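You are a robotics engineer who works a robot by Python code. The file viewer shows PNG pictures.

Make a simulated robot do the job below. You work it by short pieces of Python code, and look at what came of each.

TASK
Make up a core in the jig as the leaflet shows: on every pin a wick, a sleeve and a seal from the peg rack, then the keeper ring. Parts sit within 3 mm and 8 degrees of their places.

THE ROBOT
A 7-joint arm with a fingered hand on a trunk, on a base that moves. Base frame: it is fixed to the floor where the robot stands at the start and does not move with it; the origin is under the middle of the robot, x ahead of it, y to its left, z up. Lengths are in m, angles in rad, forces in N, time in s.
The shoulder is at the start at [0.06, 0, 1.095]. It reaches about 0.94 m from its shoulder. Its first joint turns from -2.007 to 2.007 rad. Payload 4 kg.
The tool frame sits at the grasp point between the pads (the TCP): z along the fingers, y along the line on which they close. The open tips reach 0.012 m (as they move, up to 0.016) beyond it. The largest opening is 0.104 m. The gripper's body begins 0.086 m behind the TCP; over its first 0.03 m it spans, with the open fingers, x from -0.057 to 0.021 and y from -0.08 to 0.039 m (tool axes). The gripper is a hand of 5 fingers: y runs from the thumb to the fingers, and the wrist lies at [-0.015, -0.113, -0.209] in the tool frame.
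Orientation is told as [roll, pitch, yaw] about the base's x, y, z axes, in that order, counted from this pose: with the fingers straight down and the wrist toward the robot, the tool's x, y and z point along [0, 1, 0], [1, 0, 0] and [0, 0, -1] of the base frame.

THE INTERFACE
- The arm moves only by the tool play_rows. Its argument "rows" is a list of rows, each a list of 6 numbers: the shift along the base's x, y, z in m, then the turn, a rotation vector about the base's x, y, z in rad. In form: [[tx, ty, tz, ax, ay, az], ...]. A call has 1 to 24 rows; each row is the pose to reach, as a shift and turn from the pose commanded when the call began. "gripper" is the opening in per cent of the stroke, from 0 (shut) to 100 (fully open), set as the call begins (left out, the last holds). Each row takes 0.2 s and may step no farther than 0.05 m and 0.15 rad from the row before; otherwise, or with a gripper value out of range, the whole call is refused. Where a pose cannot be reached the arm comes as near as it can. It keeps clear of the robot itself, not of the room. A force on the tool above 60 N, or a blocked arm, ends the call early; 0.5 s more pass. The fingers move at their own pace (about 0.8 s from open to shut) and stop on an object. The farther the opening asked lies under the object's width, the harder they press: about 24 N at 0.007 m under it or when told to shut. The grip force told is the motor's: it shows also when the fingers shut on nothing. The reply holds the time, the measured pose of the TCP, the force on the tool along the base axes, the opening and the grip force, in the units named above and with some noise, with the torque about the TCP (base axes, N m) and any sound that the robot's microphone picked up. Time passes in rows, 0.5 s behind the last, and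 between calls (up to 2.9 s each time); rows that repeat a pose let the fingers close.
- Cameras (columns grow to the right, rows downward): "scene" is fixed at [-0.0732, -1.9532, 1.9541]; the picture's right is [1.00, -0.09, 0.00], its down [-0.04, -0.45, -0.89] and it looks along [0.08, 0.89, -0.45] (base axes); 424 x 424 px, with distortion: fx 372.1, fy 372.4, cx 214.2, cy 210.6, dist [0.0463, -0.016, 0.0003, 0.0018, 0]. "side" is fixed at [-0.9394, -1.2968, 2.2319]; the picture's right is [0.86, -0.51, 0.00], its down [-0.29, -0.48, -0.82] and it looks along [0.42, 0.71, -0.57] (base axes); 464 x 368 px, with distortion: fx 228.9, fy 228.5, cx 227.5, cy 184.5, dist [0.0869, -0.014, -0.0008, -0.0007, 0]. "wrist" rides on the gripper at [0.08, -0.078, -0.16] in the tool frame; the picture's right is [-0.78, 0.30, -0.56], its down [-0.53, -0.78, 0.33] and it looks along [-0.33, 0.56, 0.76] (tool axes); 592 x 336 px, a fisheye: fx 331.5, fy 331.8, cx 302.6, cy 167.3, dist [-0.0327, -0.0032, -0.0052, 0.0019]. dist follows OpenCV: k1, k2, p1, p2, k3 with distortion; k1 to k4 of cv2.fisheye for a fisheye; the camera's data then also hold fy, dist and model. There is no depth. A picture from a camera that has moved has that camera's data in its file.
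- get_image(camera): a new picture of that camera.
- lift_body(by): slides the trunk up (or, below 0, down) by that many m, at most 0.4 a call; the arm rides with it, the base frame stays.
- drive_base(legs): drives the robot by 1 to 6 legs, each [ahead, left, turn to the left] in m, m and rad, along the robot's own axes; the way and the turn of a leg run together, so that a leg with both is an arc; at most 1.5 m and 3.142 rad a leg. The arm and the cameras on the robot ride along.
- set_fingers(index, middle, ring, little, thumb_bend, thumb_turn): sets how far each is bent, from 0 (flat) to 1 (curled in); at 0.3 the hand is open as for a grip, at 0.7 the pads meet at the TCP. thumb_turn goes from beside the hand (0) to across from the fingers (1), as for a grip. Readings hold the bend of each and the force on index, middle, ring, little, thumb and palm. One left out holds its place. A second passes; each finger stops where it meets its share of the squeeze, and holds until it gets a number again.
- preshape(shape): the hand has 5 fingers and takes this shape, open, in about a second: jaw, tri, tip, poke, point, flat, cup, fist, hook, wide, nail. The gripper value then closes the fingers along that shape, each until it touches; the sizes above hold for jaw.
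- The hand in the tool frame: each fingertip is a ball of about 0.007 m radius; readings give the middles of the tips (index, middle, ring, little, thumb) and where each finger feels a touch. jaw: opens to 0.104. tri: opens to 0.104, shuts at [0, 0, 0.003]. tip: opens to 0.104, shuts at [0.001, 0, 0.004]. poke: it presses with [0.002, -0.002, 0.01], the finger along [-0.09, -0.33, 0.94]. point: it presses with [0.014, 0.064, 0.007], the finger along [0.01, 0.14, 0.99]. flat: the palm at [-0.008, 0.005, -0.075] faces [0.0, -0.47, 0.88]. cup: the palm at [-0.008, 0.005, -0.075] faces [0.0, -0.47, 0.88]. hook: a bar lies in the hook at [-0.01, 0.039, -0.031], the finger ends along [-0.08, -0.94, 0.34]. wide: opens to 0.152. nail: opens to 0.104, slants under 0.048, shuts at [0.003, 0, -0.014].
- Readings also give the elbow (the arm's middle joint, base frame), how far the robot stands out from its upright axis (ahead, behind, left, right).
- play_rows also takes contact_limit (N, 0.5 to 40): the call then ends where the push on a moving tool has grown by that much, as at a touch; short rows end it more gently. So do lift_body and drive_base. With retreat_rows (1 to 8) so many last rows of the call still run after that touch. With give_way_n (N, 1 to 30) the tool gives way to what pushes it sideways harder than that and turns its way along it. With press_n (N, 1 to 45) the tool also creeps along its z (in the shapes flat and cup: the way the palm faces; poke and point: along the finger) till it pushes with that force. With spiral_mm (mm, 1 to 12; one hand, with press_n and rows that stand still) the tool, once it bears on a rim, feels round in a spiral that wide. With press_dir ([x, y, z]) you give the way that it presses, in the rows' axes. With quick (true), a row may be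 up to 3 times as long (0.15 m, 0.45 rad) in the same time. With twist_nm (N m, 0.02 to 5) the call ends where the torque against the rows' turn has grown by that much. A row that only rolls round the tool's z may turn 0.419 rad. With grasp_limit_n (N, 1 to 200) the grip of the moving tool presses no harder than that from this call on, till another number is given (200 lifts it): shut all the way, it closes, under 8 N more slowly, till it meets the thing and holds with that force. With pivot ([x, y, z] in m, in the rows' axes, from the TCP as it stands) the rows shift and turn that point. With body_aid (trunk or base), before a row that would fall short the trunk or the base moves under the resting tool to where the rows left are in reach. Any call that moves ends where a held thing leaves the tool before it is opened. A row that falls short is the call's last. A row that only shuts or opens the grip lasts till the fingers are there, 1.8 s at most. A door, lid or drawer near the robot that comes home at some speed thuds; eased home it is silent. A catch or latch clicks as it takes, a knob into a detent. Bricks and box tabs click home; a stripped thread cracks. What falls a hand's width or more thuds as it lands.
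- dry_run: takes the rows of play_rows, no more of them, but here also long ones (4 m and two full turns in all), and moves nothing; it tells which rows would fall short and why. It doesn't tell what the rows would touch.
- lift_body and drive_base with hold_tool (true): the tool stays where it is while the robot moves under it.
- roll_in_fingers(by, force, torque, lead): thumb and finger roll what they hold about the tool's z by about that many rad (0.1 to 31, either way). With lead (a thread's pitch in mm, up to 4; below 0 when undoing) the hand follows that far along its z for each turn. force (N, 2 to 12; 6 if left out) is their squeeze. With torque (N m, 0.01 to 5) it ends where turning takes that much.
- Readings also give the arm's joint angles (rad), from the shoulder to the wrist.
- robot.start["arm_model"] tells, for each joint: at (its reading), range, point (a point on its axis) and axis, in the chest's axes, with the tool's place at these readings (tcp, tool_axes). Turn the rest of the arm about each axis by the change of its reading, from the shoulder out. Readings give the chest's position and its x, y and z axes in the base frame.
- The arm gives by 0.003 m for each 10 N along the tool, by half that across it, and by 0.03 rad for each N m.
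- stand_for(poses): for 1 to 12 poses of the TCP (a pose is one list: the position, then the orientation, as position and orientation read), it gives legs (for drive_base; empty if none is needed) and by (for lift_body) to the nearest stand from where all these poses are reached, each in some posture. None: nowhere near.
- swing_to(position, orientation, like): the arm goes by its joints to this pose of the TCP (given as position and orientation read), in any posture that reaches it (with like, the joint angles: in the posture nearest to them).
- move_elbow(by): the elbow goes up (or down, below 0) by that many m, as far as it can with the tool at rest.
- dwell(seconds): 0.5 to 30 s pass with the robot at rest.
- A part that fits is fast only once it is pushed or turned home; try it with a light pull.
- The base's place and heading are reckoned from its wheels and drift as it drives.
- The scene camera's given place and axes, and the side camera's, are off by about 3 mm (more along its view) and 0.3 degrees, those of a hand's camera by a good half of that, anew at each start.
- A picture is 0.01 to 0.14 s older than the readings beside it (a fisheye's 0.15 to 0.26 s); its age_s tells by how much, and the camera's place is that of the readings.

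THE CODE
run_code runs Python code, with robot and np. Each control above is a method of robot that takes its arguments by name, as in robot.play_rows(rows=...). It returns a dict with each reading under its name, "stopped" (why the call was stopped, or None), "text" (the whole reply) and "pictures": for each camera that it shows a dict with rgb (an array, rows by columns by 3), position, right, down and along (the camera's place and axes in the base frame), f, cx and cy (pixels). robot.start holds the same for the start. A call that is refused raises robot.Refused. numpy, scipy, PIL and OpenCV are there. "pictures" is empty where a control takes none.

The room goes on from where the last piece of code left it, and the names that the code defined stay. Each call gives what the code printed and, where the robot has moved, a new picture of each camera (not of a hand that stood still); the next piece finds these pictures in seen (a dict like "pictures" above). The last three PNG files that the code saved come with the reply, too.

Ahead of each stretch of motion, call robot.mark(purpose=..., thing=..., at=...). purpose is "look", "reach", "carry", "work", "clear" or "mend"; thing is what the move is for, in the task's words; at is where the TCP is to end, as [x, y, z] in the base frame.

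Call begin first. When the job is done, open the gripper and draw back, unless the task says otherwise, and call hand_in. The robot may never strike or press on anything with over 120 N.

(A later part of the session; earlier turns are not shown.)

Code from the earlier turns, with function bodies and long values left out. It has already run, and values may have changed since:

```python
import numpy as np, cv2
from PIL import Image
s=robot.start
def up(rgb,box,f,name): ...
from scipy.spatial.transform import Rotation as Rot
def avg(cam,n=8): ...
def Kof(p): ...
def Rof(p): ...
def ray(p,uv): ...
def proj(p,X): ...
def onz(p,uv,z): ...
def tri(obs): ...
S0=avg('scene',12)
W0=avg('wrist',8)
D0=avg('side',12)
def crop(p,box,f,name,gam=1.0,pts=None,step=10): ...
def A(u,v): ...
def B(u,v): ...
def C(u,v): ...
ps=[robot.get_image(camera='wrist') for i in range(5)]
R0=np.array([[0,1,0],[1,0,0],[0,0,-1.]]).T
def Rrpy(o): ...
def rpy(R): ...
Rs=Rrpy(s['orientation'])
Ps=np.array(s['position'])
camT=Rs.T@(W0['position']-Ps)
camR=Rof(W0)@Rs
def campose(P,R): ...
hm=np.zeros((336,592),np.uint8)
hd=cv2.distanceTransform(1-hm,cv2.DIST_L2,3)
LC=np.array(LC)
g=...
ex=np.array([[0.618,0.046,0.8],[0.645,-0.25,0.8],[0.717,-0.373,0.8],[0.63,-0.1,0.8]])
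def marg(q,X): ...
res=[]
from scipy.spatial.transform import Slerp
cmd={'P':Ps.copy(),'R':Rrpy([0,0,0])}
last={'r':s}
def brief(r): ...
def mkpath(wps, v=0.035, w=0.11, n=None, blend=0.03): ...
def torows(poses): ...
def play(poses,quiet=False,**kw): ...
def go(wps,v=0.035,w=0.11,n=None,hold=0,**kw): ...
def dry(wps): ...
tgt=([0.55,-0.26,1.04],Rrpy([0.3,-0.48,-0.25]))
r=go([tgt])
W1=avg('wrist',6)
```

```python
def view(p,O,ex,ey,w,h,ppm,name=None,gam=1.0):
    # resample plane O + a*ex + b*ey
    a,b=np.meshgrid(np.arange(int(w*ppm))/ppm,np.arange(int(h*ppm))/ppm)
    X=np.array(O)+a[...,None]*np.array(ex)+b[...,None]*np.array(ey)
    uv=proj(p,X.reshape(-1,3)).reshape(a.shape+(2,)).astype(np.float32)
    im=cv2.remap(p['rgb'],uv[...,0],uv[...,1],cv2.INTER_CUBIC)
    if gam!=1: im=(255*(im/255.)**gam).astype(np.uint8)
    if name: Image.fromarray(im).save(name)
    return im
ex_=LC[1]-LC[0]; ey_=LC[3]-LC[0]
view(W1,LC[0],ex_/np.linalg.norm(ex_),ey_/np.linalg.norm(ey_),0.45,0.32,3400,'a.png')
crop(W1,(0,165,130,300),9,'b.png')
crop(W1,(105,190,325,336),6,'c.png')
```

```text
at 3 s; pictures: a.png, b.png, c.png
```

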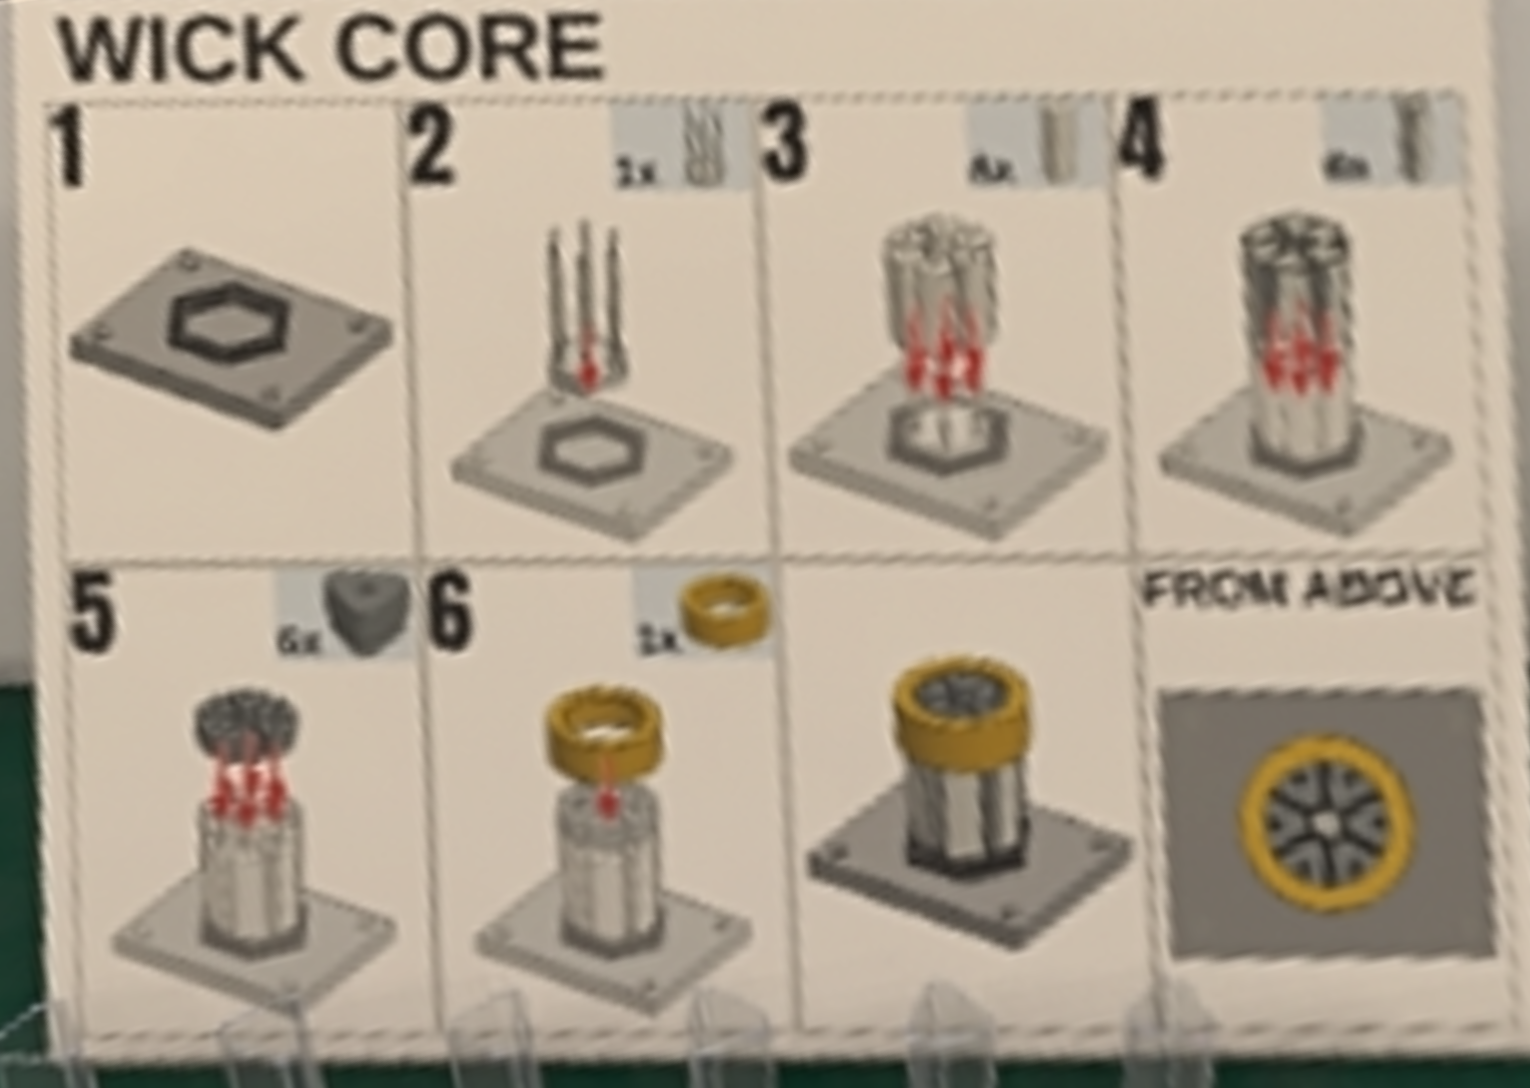

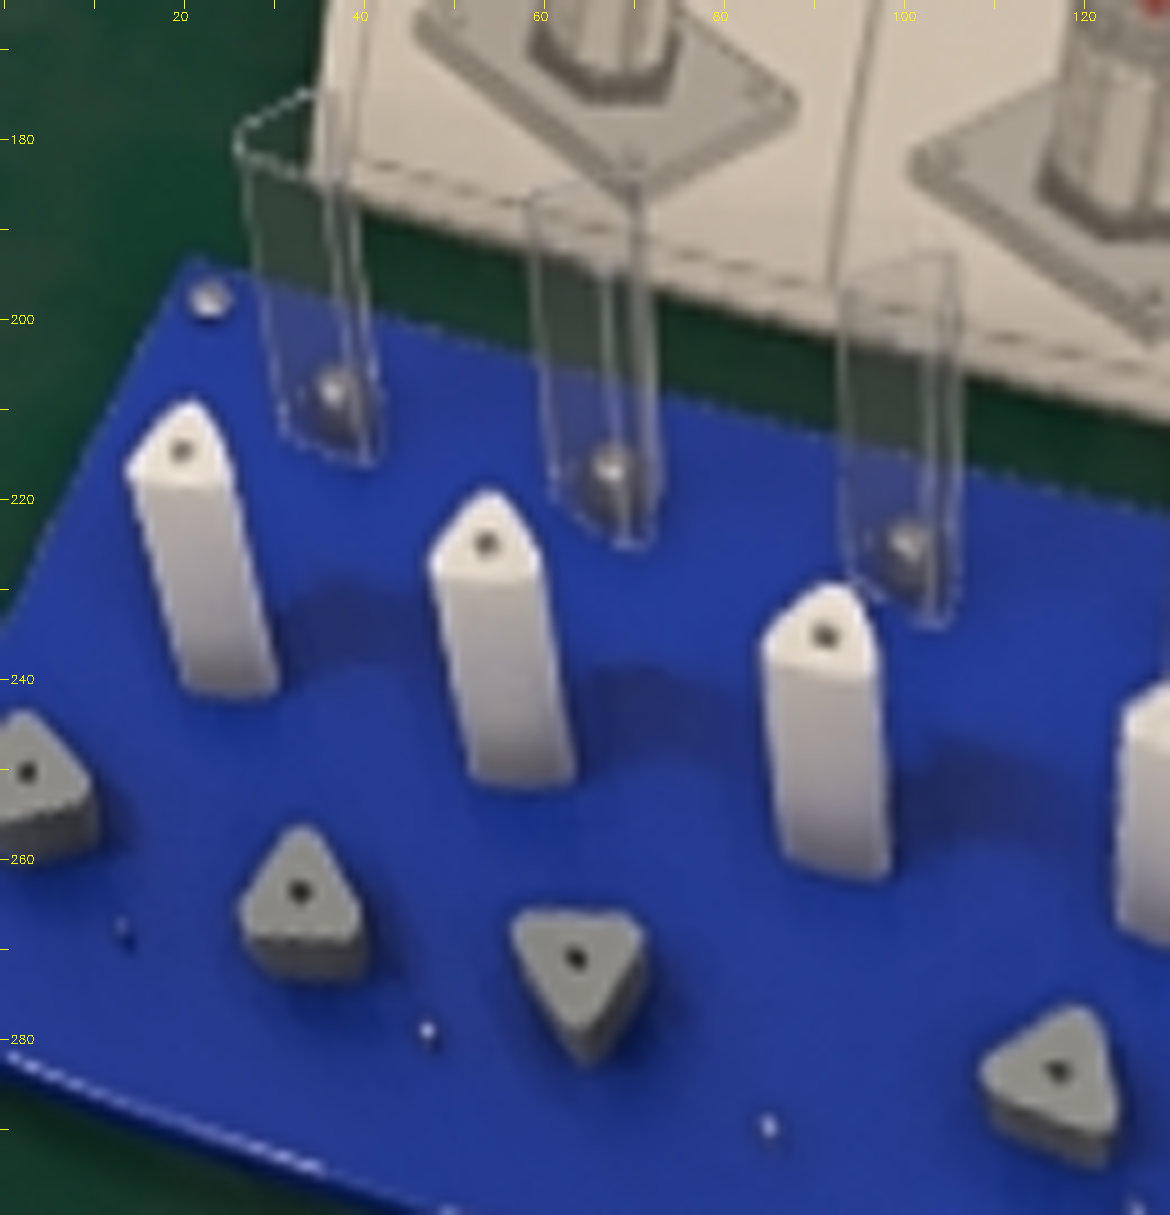

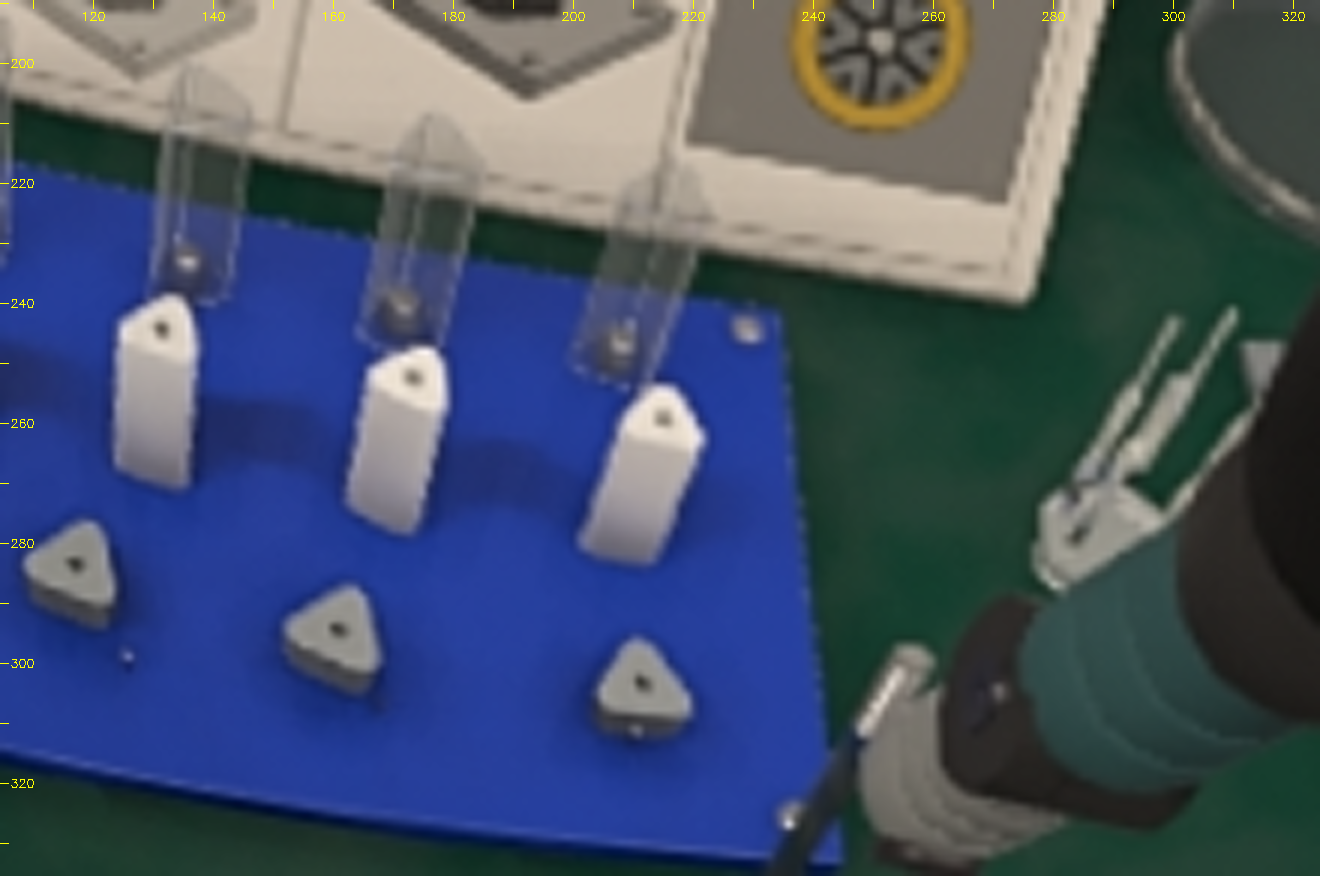

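```python
def blob(p,uv,dark=True,r=2.5,it=4):
    g=p['rgb'].astype(float).mean(2); u,v=uv
    for _ in range(it):
        x0,y0=int(round(u)),int(round(v)); k=int(np.ceil(r))+2
        ys,xs=np.mgrid[max(y0-k,0):min(y0+k+1,g.shape[0]),max(x0-k,0):min(x0+k+1,g.shape[1])]
        G=g[ys,xs]; d=np.hypot(xs-u,ys-v)
        bg=np.median(G[(d>r*0.9)&(d<r+1.0)])
        w=(bg-G if dark else G-bg); w=np.clip(w-0.15*w[d<r].max(),0,None)*np.clip(r+.5-d,0,1)
        u,v=(w*xs).sum()/w.sum(),(w*ys).sum()/w.sum()
    return np.array([u,v])
crop(W0,(165,0,345,90),8,'a.png')
crop(W0,(135,25,240,115),11,'b.png')
crop(W0,(320,35,390,100),14,'c.png')
w1w=[blob(W1,x) for x in [(19.7,214.5),(53.5,225),(91,235),(131.3,244.2),(173.3,252.3),(215,259)]]
w1s=[blob(W1,x) for x in [(2.5,250),(33,263.5),(63.5,271),(117,283.5),(160.8,294.3),(211.5,303.2)]]
print(np.array(w1w),np.array(w1s))
for a,b in [(w1w[5],B(735,125)),(w1w[4],B(630,58)),(w1s[5],B(670,230)),(w1s[4],B(543,150)),(w1s[3],B(433,78))]:
    b=blob(W0,b,r=2); print(b,tri([(W1,a),(W0,b)]))
print(tri([(W1,blob(W1,(229,244),False)),(W0,blob(W0,B(768,140),False))]))
print(tri([(W1,(236.5,325.3)),(W0,blob(W0,B(708,324),False))]))
print([robot.get_image(camera='wrist')['pictures']['wrist']['position'] for i in range(3)], seen['wrist']['position'], campose(r['position'],Rrpy(r['orientation']))['position'] if 'position' in r else None)
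```

```text
[[ 19.7592 214.6825]
 [ 53.6306 224.9698]
 [ 91.2289 235.2159]
 [131.5003 244.4338]
 [173.4276 252.4728]
 [215.1229 259.3196]] [[  2.5654 250.3723]
 [ 32.9037 263.6558]
 [ 63.5598 271.0123]
 [117.1394 283.6014]
 [160.9416 294.5199]
 [211.6438 303.3942]]
[302.9663  30.7787] (array([ 0.6805, -0.2482,  0.838 ]), [array([-0.1, -0. ]), array([0.1, 0.1])])
[278.3911  11.6998] (array([ 0.6642, -0.1942,  0.8499]), [array([-0.8, -0.2]), array([0.5, 0.3])])
[287.0795  57.5728] (array([ 0.6353, -0.2545,  0.8043]), [array([-0., -0.]), array([0., 0.])])
[256.0239  36.8827] (array([ 0.63  , -0.1904,  0.8048]), [array([-0., -0.]), array([0., 0.])])
[228.5592  18.961 ] (array([ 0.6273, -0.1342,  0.8043]), [array([-0., -0.]), array([0., 0.])])
(array([ 0.7515, -0.2741,  0.7953]), [array([-0.3, -0. ]), array([0.2, 0.1])])
(array([ 0.6185, -0.2916,  0.7896]), [array([0.4, 0. ]), array([-0.3, -0.1])])
[array([ 0.4101, -0.1951,  1.158 ]), array([ 0.4101, -0.1951,  1.158 ]), array([ 0.4101, -0.1951,  1.158 ])] [ 0.4101 -0.1951  1.158 ] [ 0.4095 -0.1962  1.1584]
at 3 s; pictures: a.png, b.png, c.png
```

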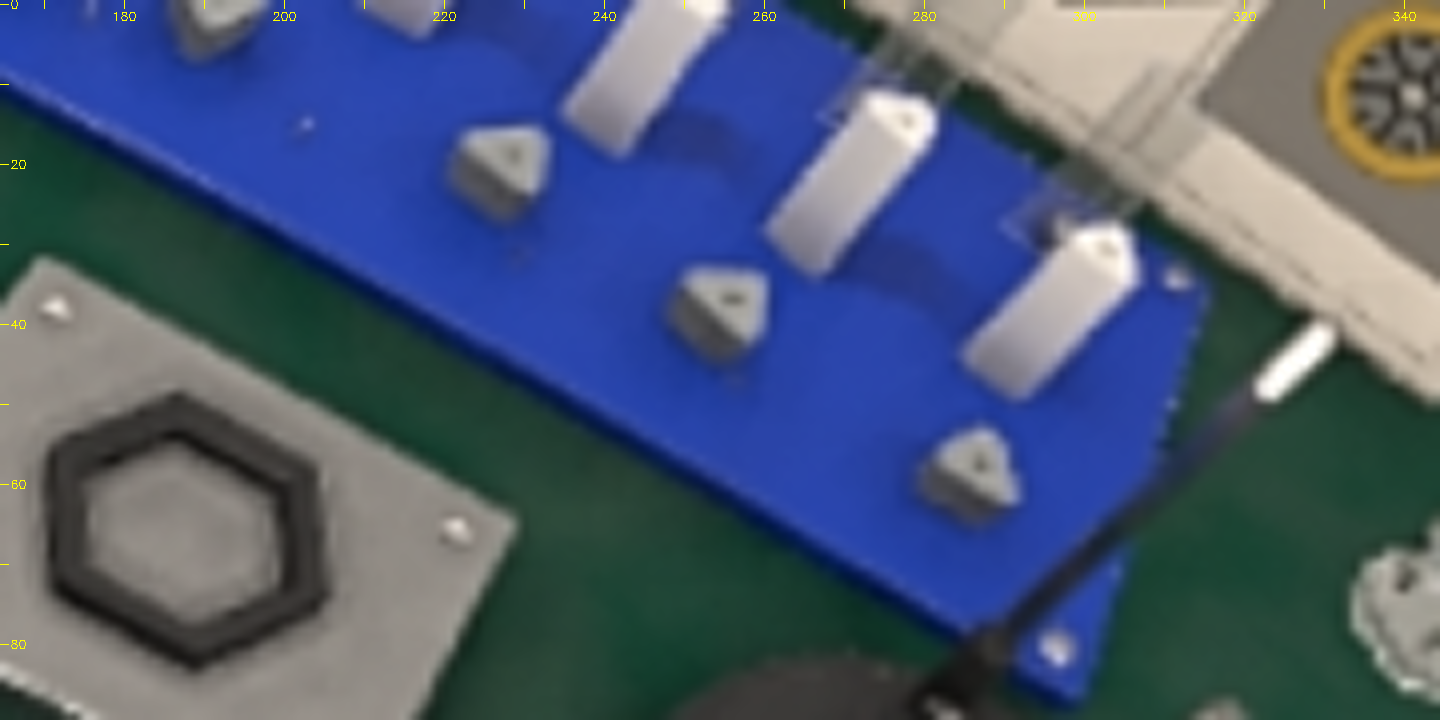

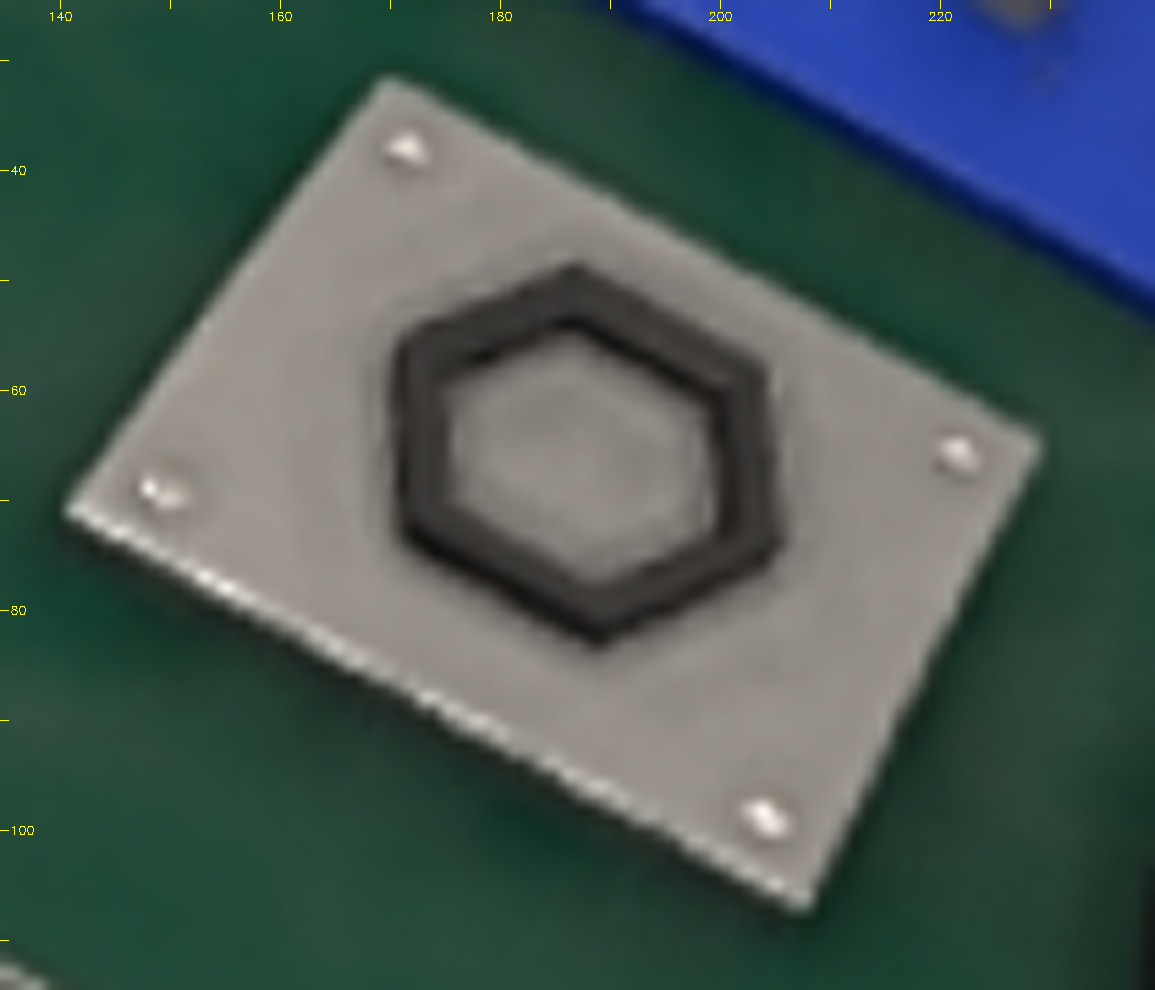

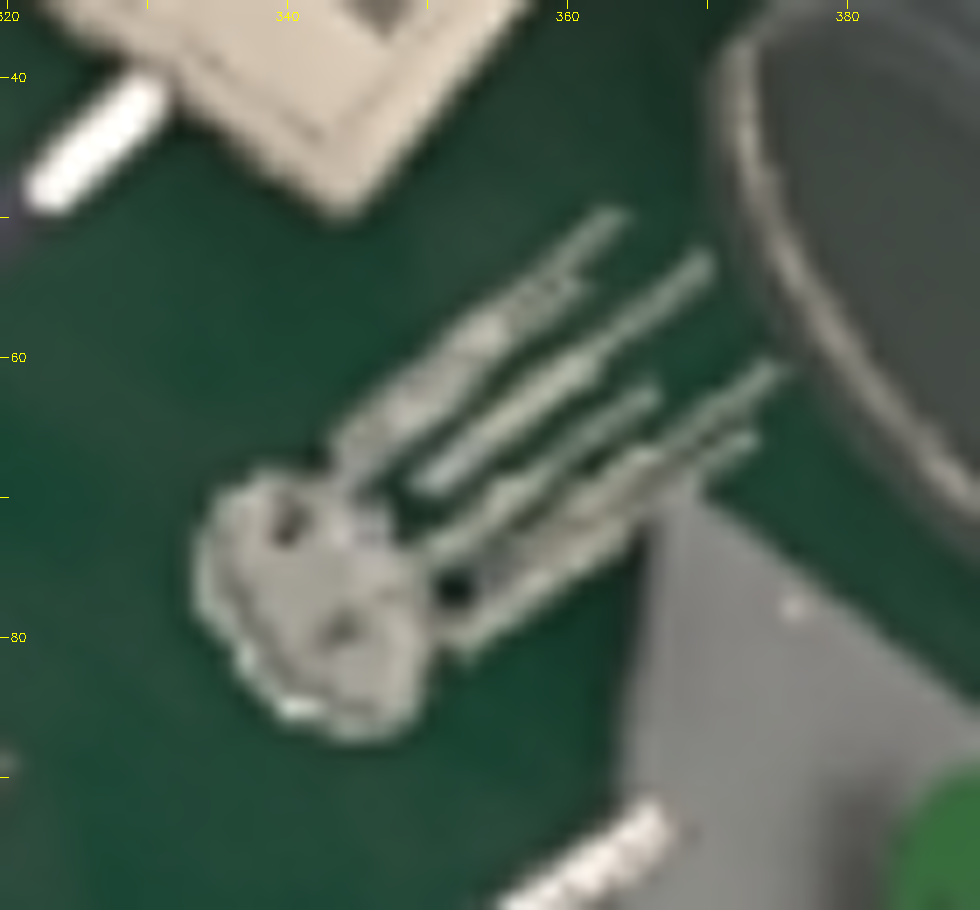

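```python
def top(p,c,z,half=0.02,ppm=8000,gam=1.0,grid=0.005,pts=None):
    # picture up = +x, left = +y
    im=np.ascontiguousarray(view(p,[c[0]+half,c[1]+half,z],[0,-1,0],[-1,0,0],2*half,2*half,ppm,gam=gam))
    n=im.shape[0]
    k=int(half/grid)
    for i in range(-k,k+1):
        t=int((half+i*grid)*ppm)
        for j in range(-k,k+1):
            cv2.circle(im,(t,int((half+j*grid)*ppm)),2 if (i==0 and j==0) else 1,(255,0,0) if (i==0 and j==0) else (255,255,0),-1)
    if pts is not None:
        for q in pts: cv2.circle(im,(int(round((c[1]+half-q[1])*ppm)),int(round((c[0]+half-q[0])*ppm))),1,(255,0,255),-1)
    return im
def save(ims,name,cols=3):
    rows=[np.hstack(ims[i:i+cols]+[np.zeros_like(ims[0])]*(cols-len(ims[i:i+cols]))) for i in range(0,len(ims),cols)]
    Image.fromarray(np.vstack(rows)).save(name)
WK=onz(W1,w1w,0.838); SE=onz(W1,w1s,0.8045); print(WK,SE)
save([top(W1,c,0.838,0.016) for c in WK]+[top(W1,c,0.8045,0.016) for c in SE],'a.png',6)
pg=[blob(W1,x,False) for x in [(36.8,208),(67.3,216.5),(100.5,225),(135.5,233),(171.5,240.5),(207.8,246.8)]]
SL=onz(W1,pg,0.80); print(SL)
J=onz(W0,(187.5,65.5),0.795)[0]; print(J)
Image.fromarray(top(W0,J,0.795,0.07,7000,grid=0.01)).save('b.png')
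tips0=[(364,49.5),(370,52.8),(375.5,60.5),(373.5,65.3),(366.3,62.2),(361.3,54.3)]
print(tri([(W0,tips0[0]),(W1,(300.5,242))]),tri([(W0,tips0[1]),(W1,(310,241))]))
print(onz(W0,tips0,0.85))
crop(W1,(265,230,325,300),14,'c.png')
```

```text
[[ 0.648   0.0164  0.838 ]
 [ 0.6546 -0.0363  0.838 ]
 [ 0.6608 -0.0893  0.838 ]
 [ 0.6673 -0.142   0.838 ]
 [ 0.674  -0.1951  0.838 ]
 [ 0.6805 -0.2483  0.838 ]] [[ 0.6069  0.0326  0.8045]
 [ 0.6094 -0.0188  0.8045]
 [ 0.6176 -0.0627  0.8045]
 [ 0.6272 -0.1343  0.8045]
 [ 0.6302 -0.1905  0.8045]
 [ 0.6352 -0.2546  0.8045]]
[[ 0.701   0.0224  0.8   ]
 [ 0.7072 -0.0306  0.8   ]
 [ 0.714  -0.083   0.8   ]
 [ 0.7199 -0.1361  0.8   ]
 [ 0.7262 -0.1889  0.8   ]
 [ 0.7328 -0.2426  0.8   ]]
[ 0.503  -0.1346  0.795 ]
(array([ 0.7209, -0.3582,  0.8652]), [array([-0.1, -0. ]), array([ 0.2, -0. ])]) (array([ 0.7267, -0.3729,  0.8654]), [array([0.1, 0. ]), array([-0.1,  0. ])])
[[ 0.7474 -0.3667  0.85  ]
 [ 0.7535 -0.3817  0.85  ]
 [ 0.7451 -0.3985  0.85  ]
 [ 0.7257 -0.3967  0.85  ]
 [ 0.7164 -0.3794  0.85  ]
 [ 0.7264 -0.3641  0.85  ]]
at 3 s; pictures: a.png, b.png, c.png
```

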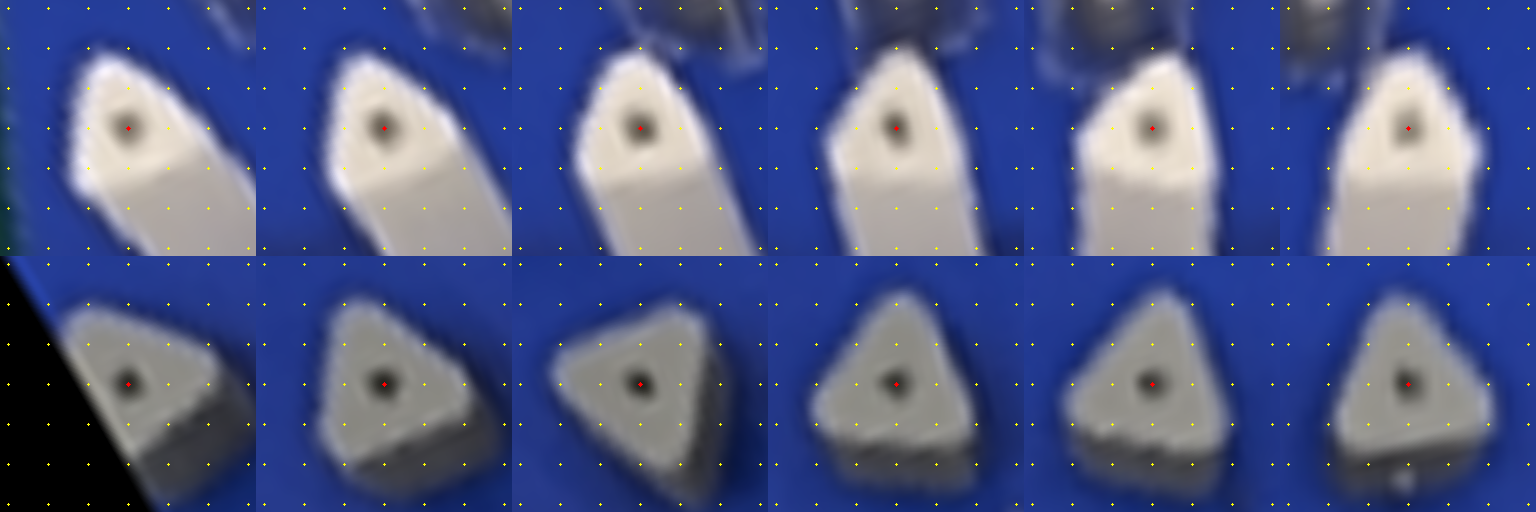

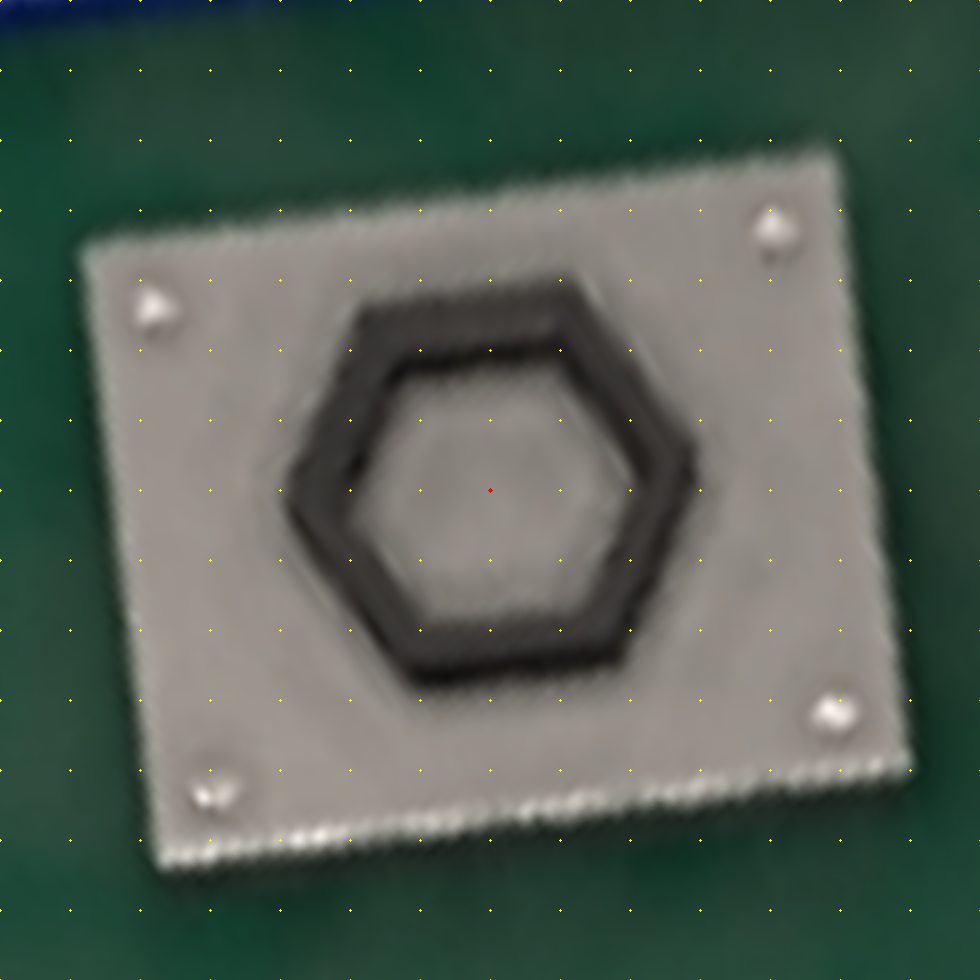

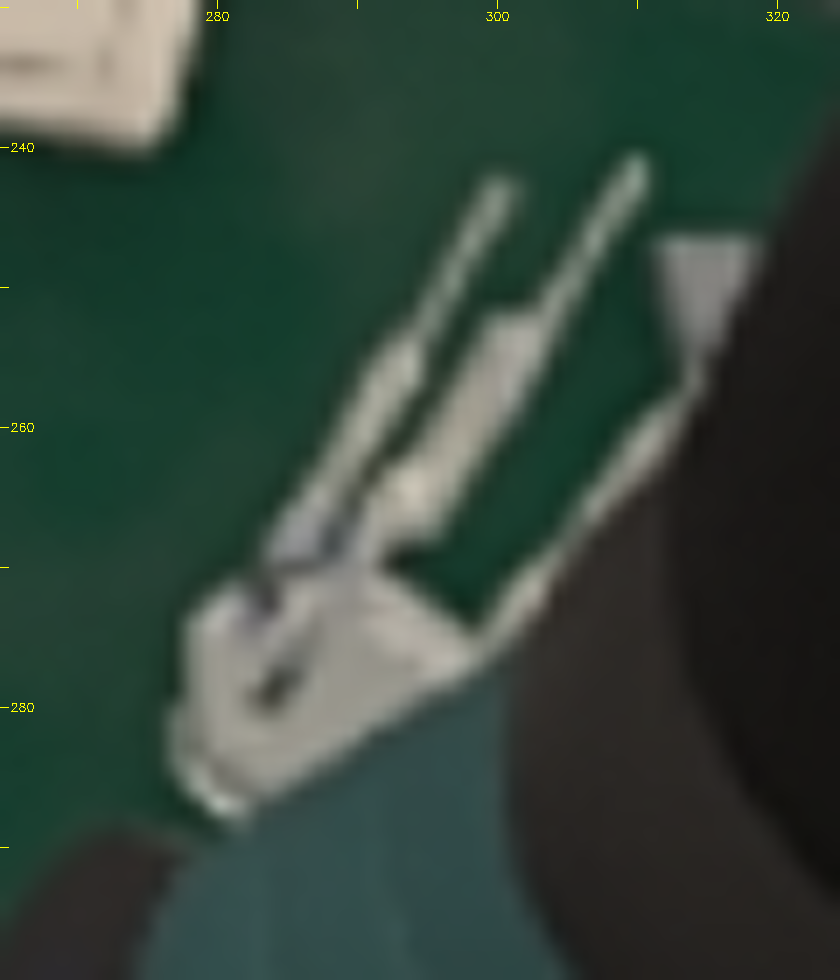

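```python
print('posts',onz(W0,[B(840,165),B(795,358),B(985,375)],0.927))
T0=onz(W0,tips0,0.8653); print(T0,T0.mean(0)); c=T0.mean(0); print(np.degrees(np.arctan2(T0[:,1]-c[1],T0[:,0]-c[0])),np.hypot(*(T0-c)[:,:2].T))
def Y(deg): return Rrpy([0,0,np.radians(deg)])
tgt=([c[0],c[1],0.90],Y(-8))
dry([([0.66,-0.34,0.98],Y(-8)),tgt])
robot.mark(purpose='reach',thing='pin base',at=[float(c[0]),float(c[1]),0.83])
r=robot.preshape(shape='tri'); print(r['fingertips'],r['bend'],r['opening'])
r=go([([0.68,-0.35,0.97],Y(-8)),tgt],gripper=60)
print(r['fingertips'],r['bend'],r['joint angles'])
W2=avg('wrist',6)
print(W2['position'],campose(r['position'],Rrpy(r['orientation']))['position'],campose(cmd['P'],cmd['R'])['position'])
crop(W2,(130,60,400,336),4,'a.png',step=10)
```

```text
posts [[ 0.5709 -0.2714  0.927 ]
 [ 0.477  -0.2838  0.927 ]
 [ 0.5305 -0.3469  0.927 ]]
[[ 0.721  -0.3584  0.8653]
 [ 0.7268 -0.3727  0.8653]
 [ 0.7187 -0.3887  0.8653]
 [ 0.7003 -0.387   0.8653]
 [ 0.6914 -0.3705  0.8653]
 [ 0.7009 -0.356   0.8653]] [ 0.7098 -0.3722  0.8653]
[  51.1775   -1.7011  -61.7101 -122.9667  174.6469  118.839 ] [0.0177 0.0169 0.0187 0.0176 0.0185 0.0185]
every row is in reach
fingertips at the last pose, as now bent (base frame): [[0.767, -0.375, 0.897], [0.766, -0.392, 0.896], [0.763, -0.408, 0.9], [0.759, -0.423, 0.919], [0.65, -0.364, 0.898]]
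[[0.009, 0.058, 0.0036], [-0.0086, 0.0592, 0.0044], [-0.0247, -0.0071, -0.0521], [-0.0374, -0.008, -0.0554], [0.0001, -0.0588, 0.0022]] [0.31, 0.3, 0.93, 0.92, 0.3, 0.97] 0.102
{'stopped': None, 'time_s': 6.3, 'position': [0.7083, -0.3733, 0.9001], 'orientation': [-0.002, 0.003, -0.141], 'ft_force': [-0.9, 0.4, -0.8], 'torque': [-0.01, 0.01, 0.0], 'opening': 0.0616, 'finger_force': 0.1, 'finger forces': [0.0, 0.1, 0.0, 0.0, 0.0, 0.0]}
   joints allow a turn about the tool's z of [0.524, -0.524]
[[0.009, 0.0381, 0.0044], [-0.0084, 0.0377, 0.0039], [-0.0245, -0.007, -0.0542], [-0.0367, -0.0077, -0.0625], [-0.0004, -0.0389, 0.0025]] [0.46, 0.46, 0.95, 0.96, 0.47, 1.0] [0.44, 1.197, -0.464, 0.773, -2.152, -0.773, 2.21]
[ 0.6416 -0.2833  1.0604] [ 0.6426 -0.2846  1.0603] [ 0.6435 -0.2839  1.0601]
at 6 s; pictures: scene, wrist, side, a.png
```

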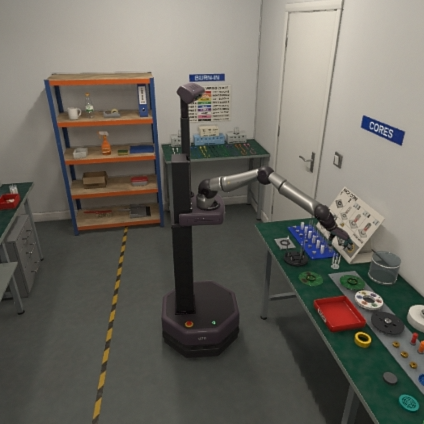

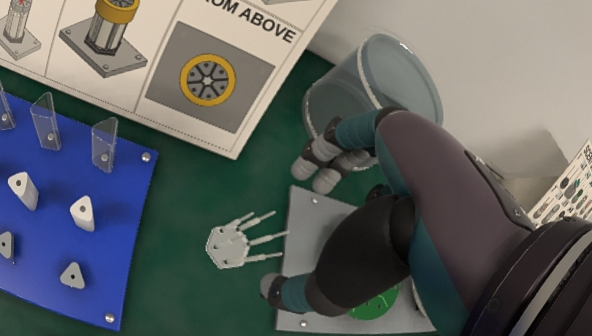

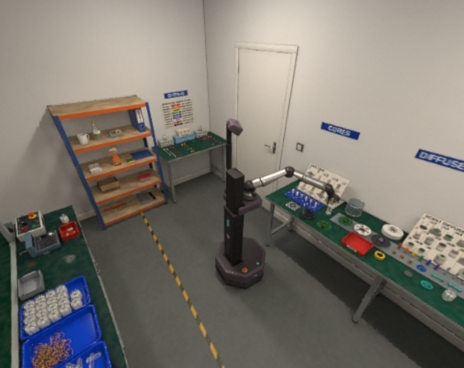

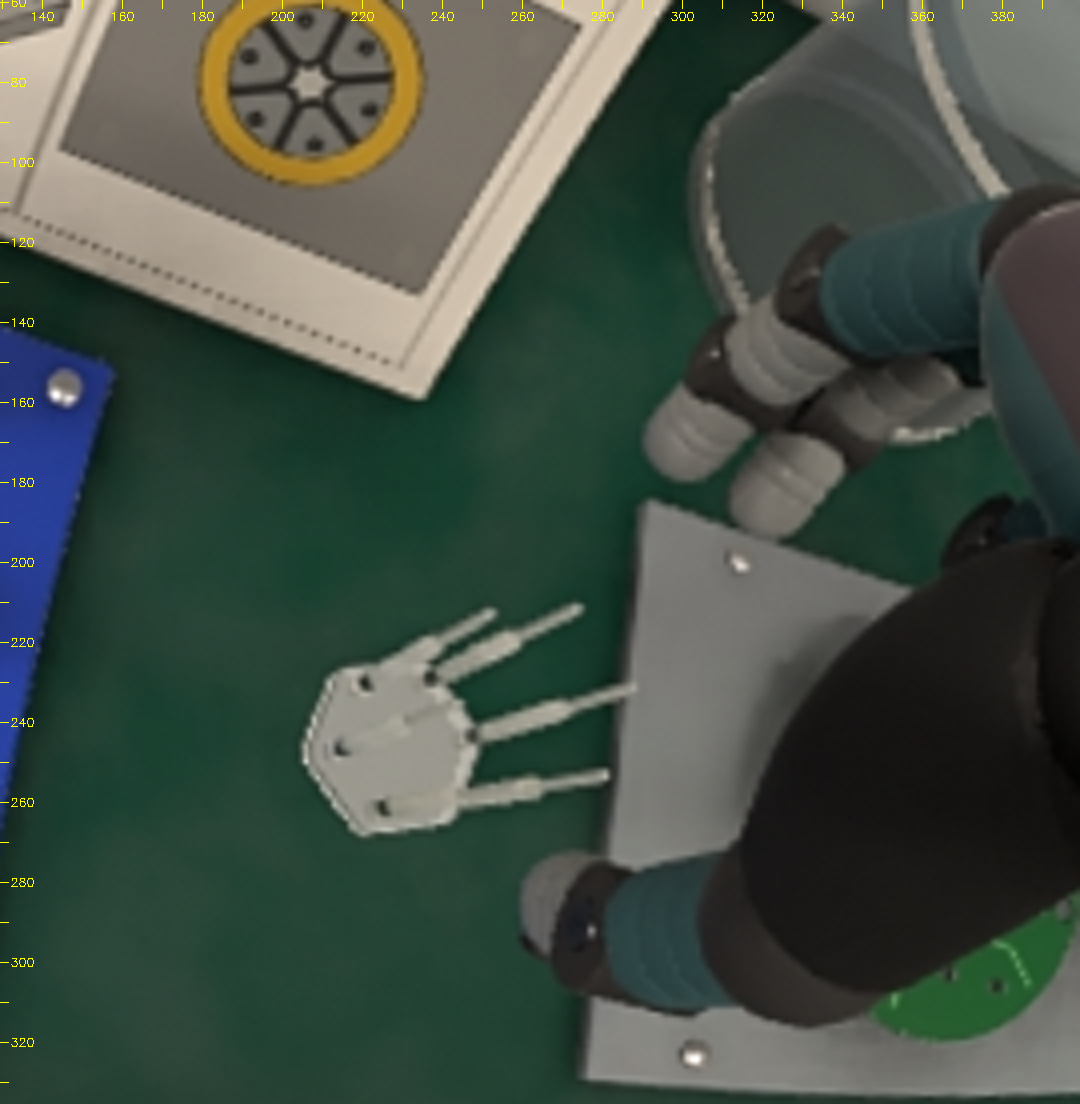

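```python
crop(W2,(198,200,298,275),14,'a.png',step=5)
crop(W2,(0,80,165,335),5,'b.png',step=10)
print(proj(W2,np.r_[WK[4:],SE[4:]]))
for W,n in((W0,0),(W1,1),(W2,2)):
    R=(camR.T@Rof(W)).T; P=W['position']-R@camT
    print(n,P,rpy(R))
Image.fromarray(np.hstack([top(W2,[0.7105,-0.372],0.786,0.03,9000),top(W2,[0.7105,-0.372],0.865,0.03,9000)])).save('c.png')
```

```text
[[ 12.5453 180.1985]
 [ 77.3981 206.7633]
 [ -1.9994 242.7453]
 [ 67.9586 275.766 ]]
0 [ 0.2754 -0.2727  1.0076] [ 0.     0.    -0.001]
1 [ 0.549  -0.2587  1.0376] [ 0.302  -0.4788 -0.2514]
2 [ 0.7071 -0.3723  0.9003] [-0.004   0.0038 -0.1409]
at 6 s; pictures: a.png, b.png, c.png
```

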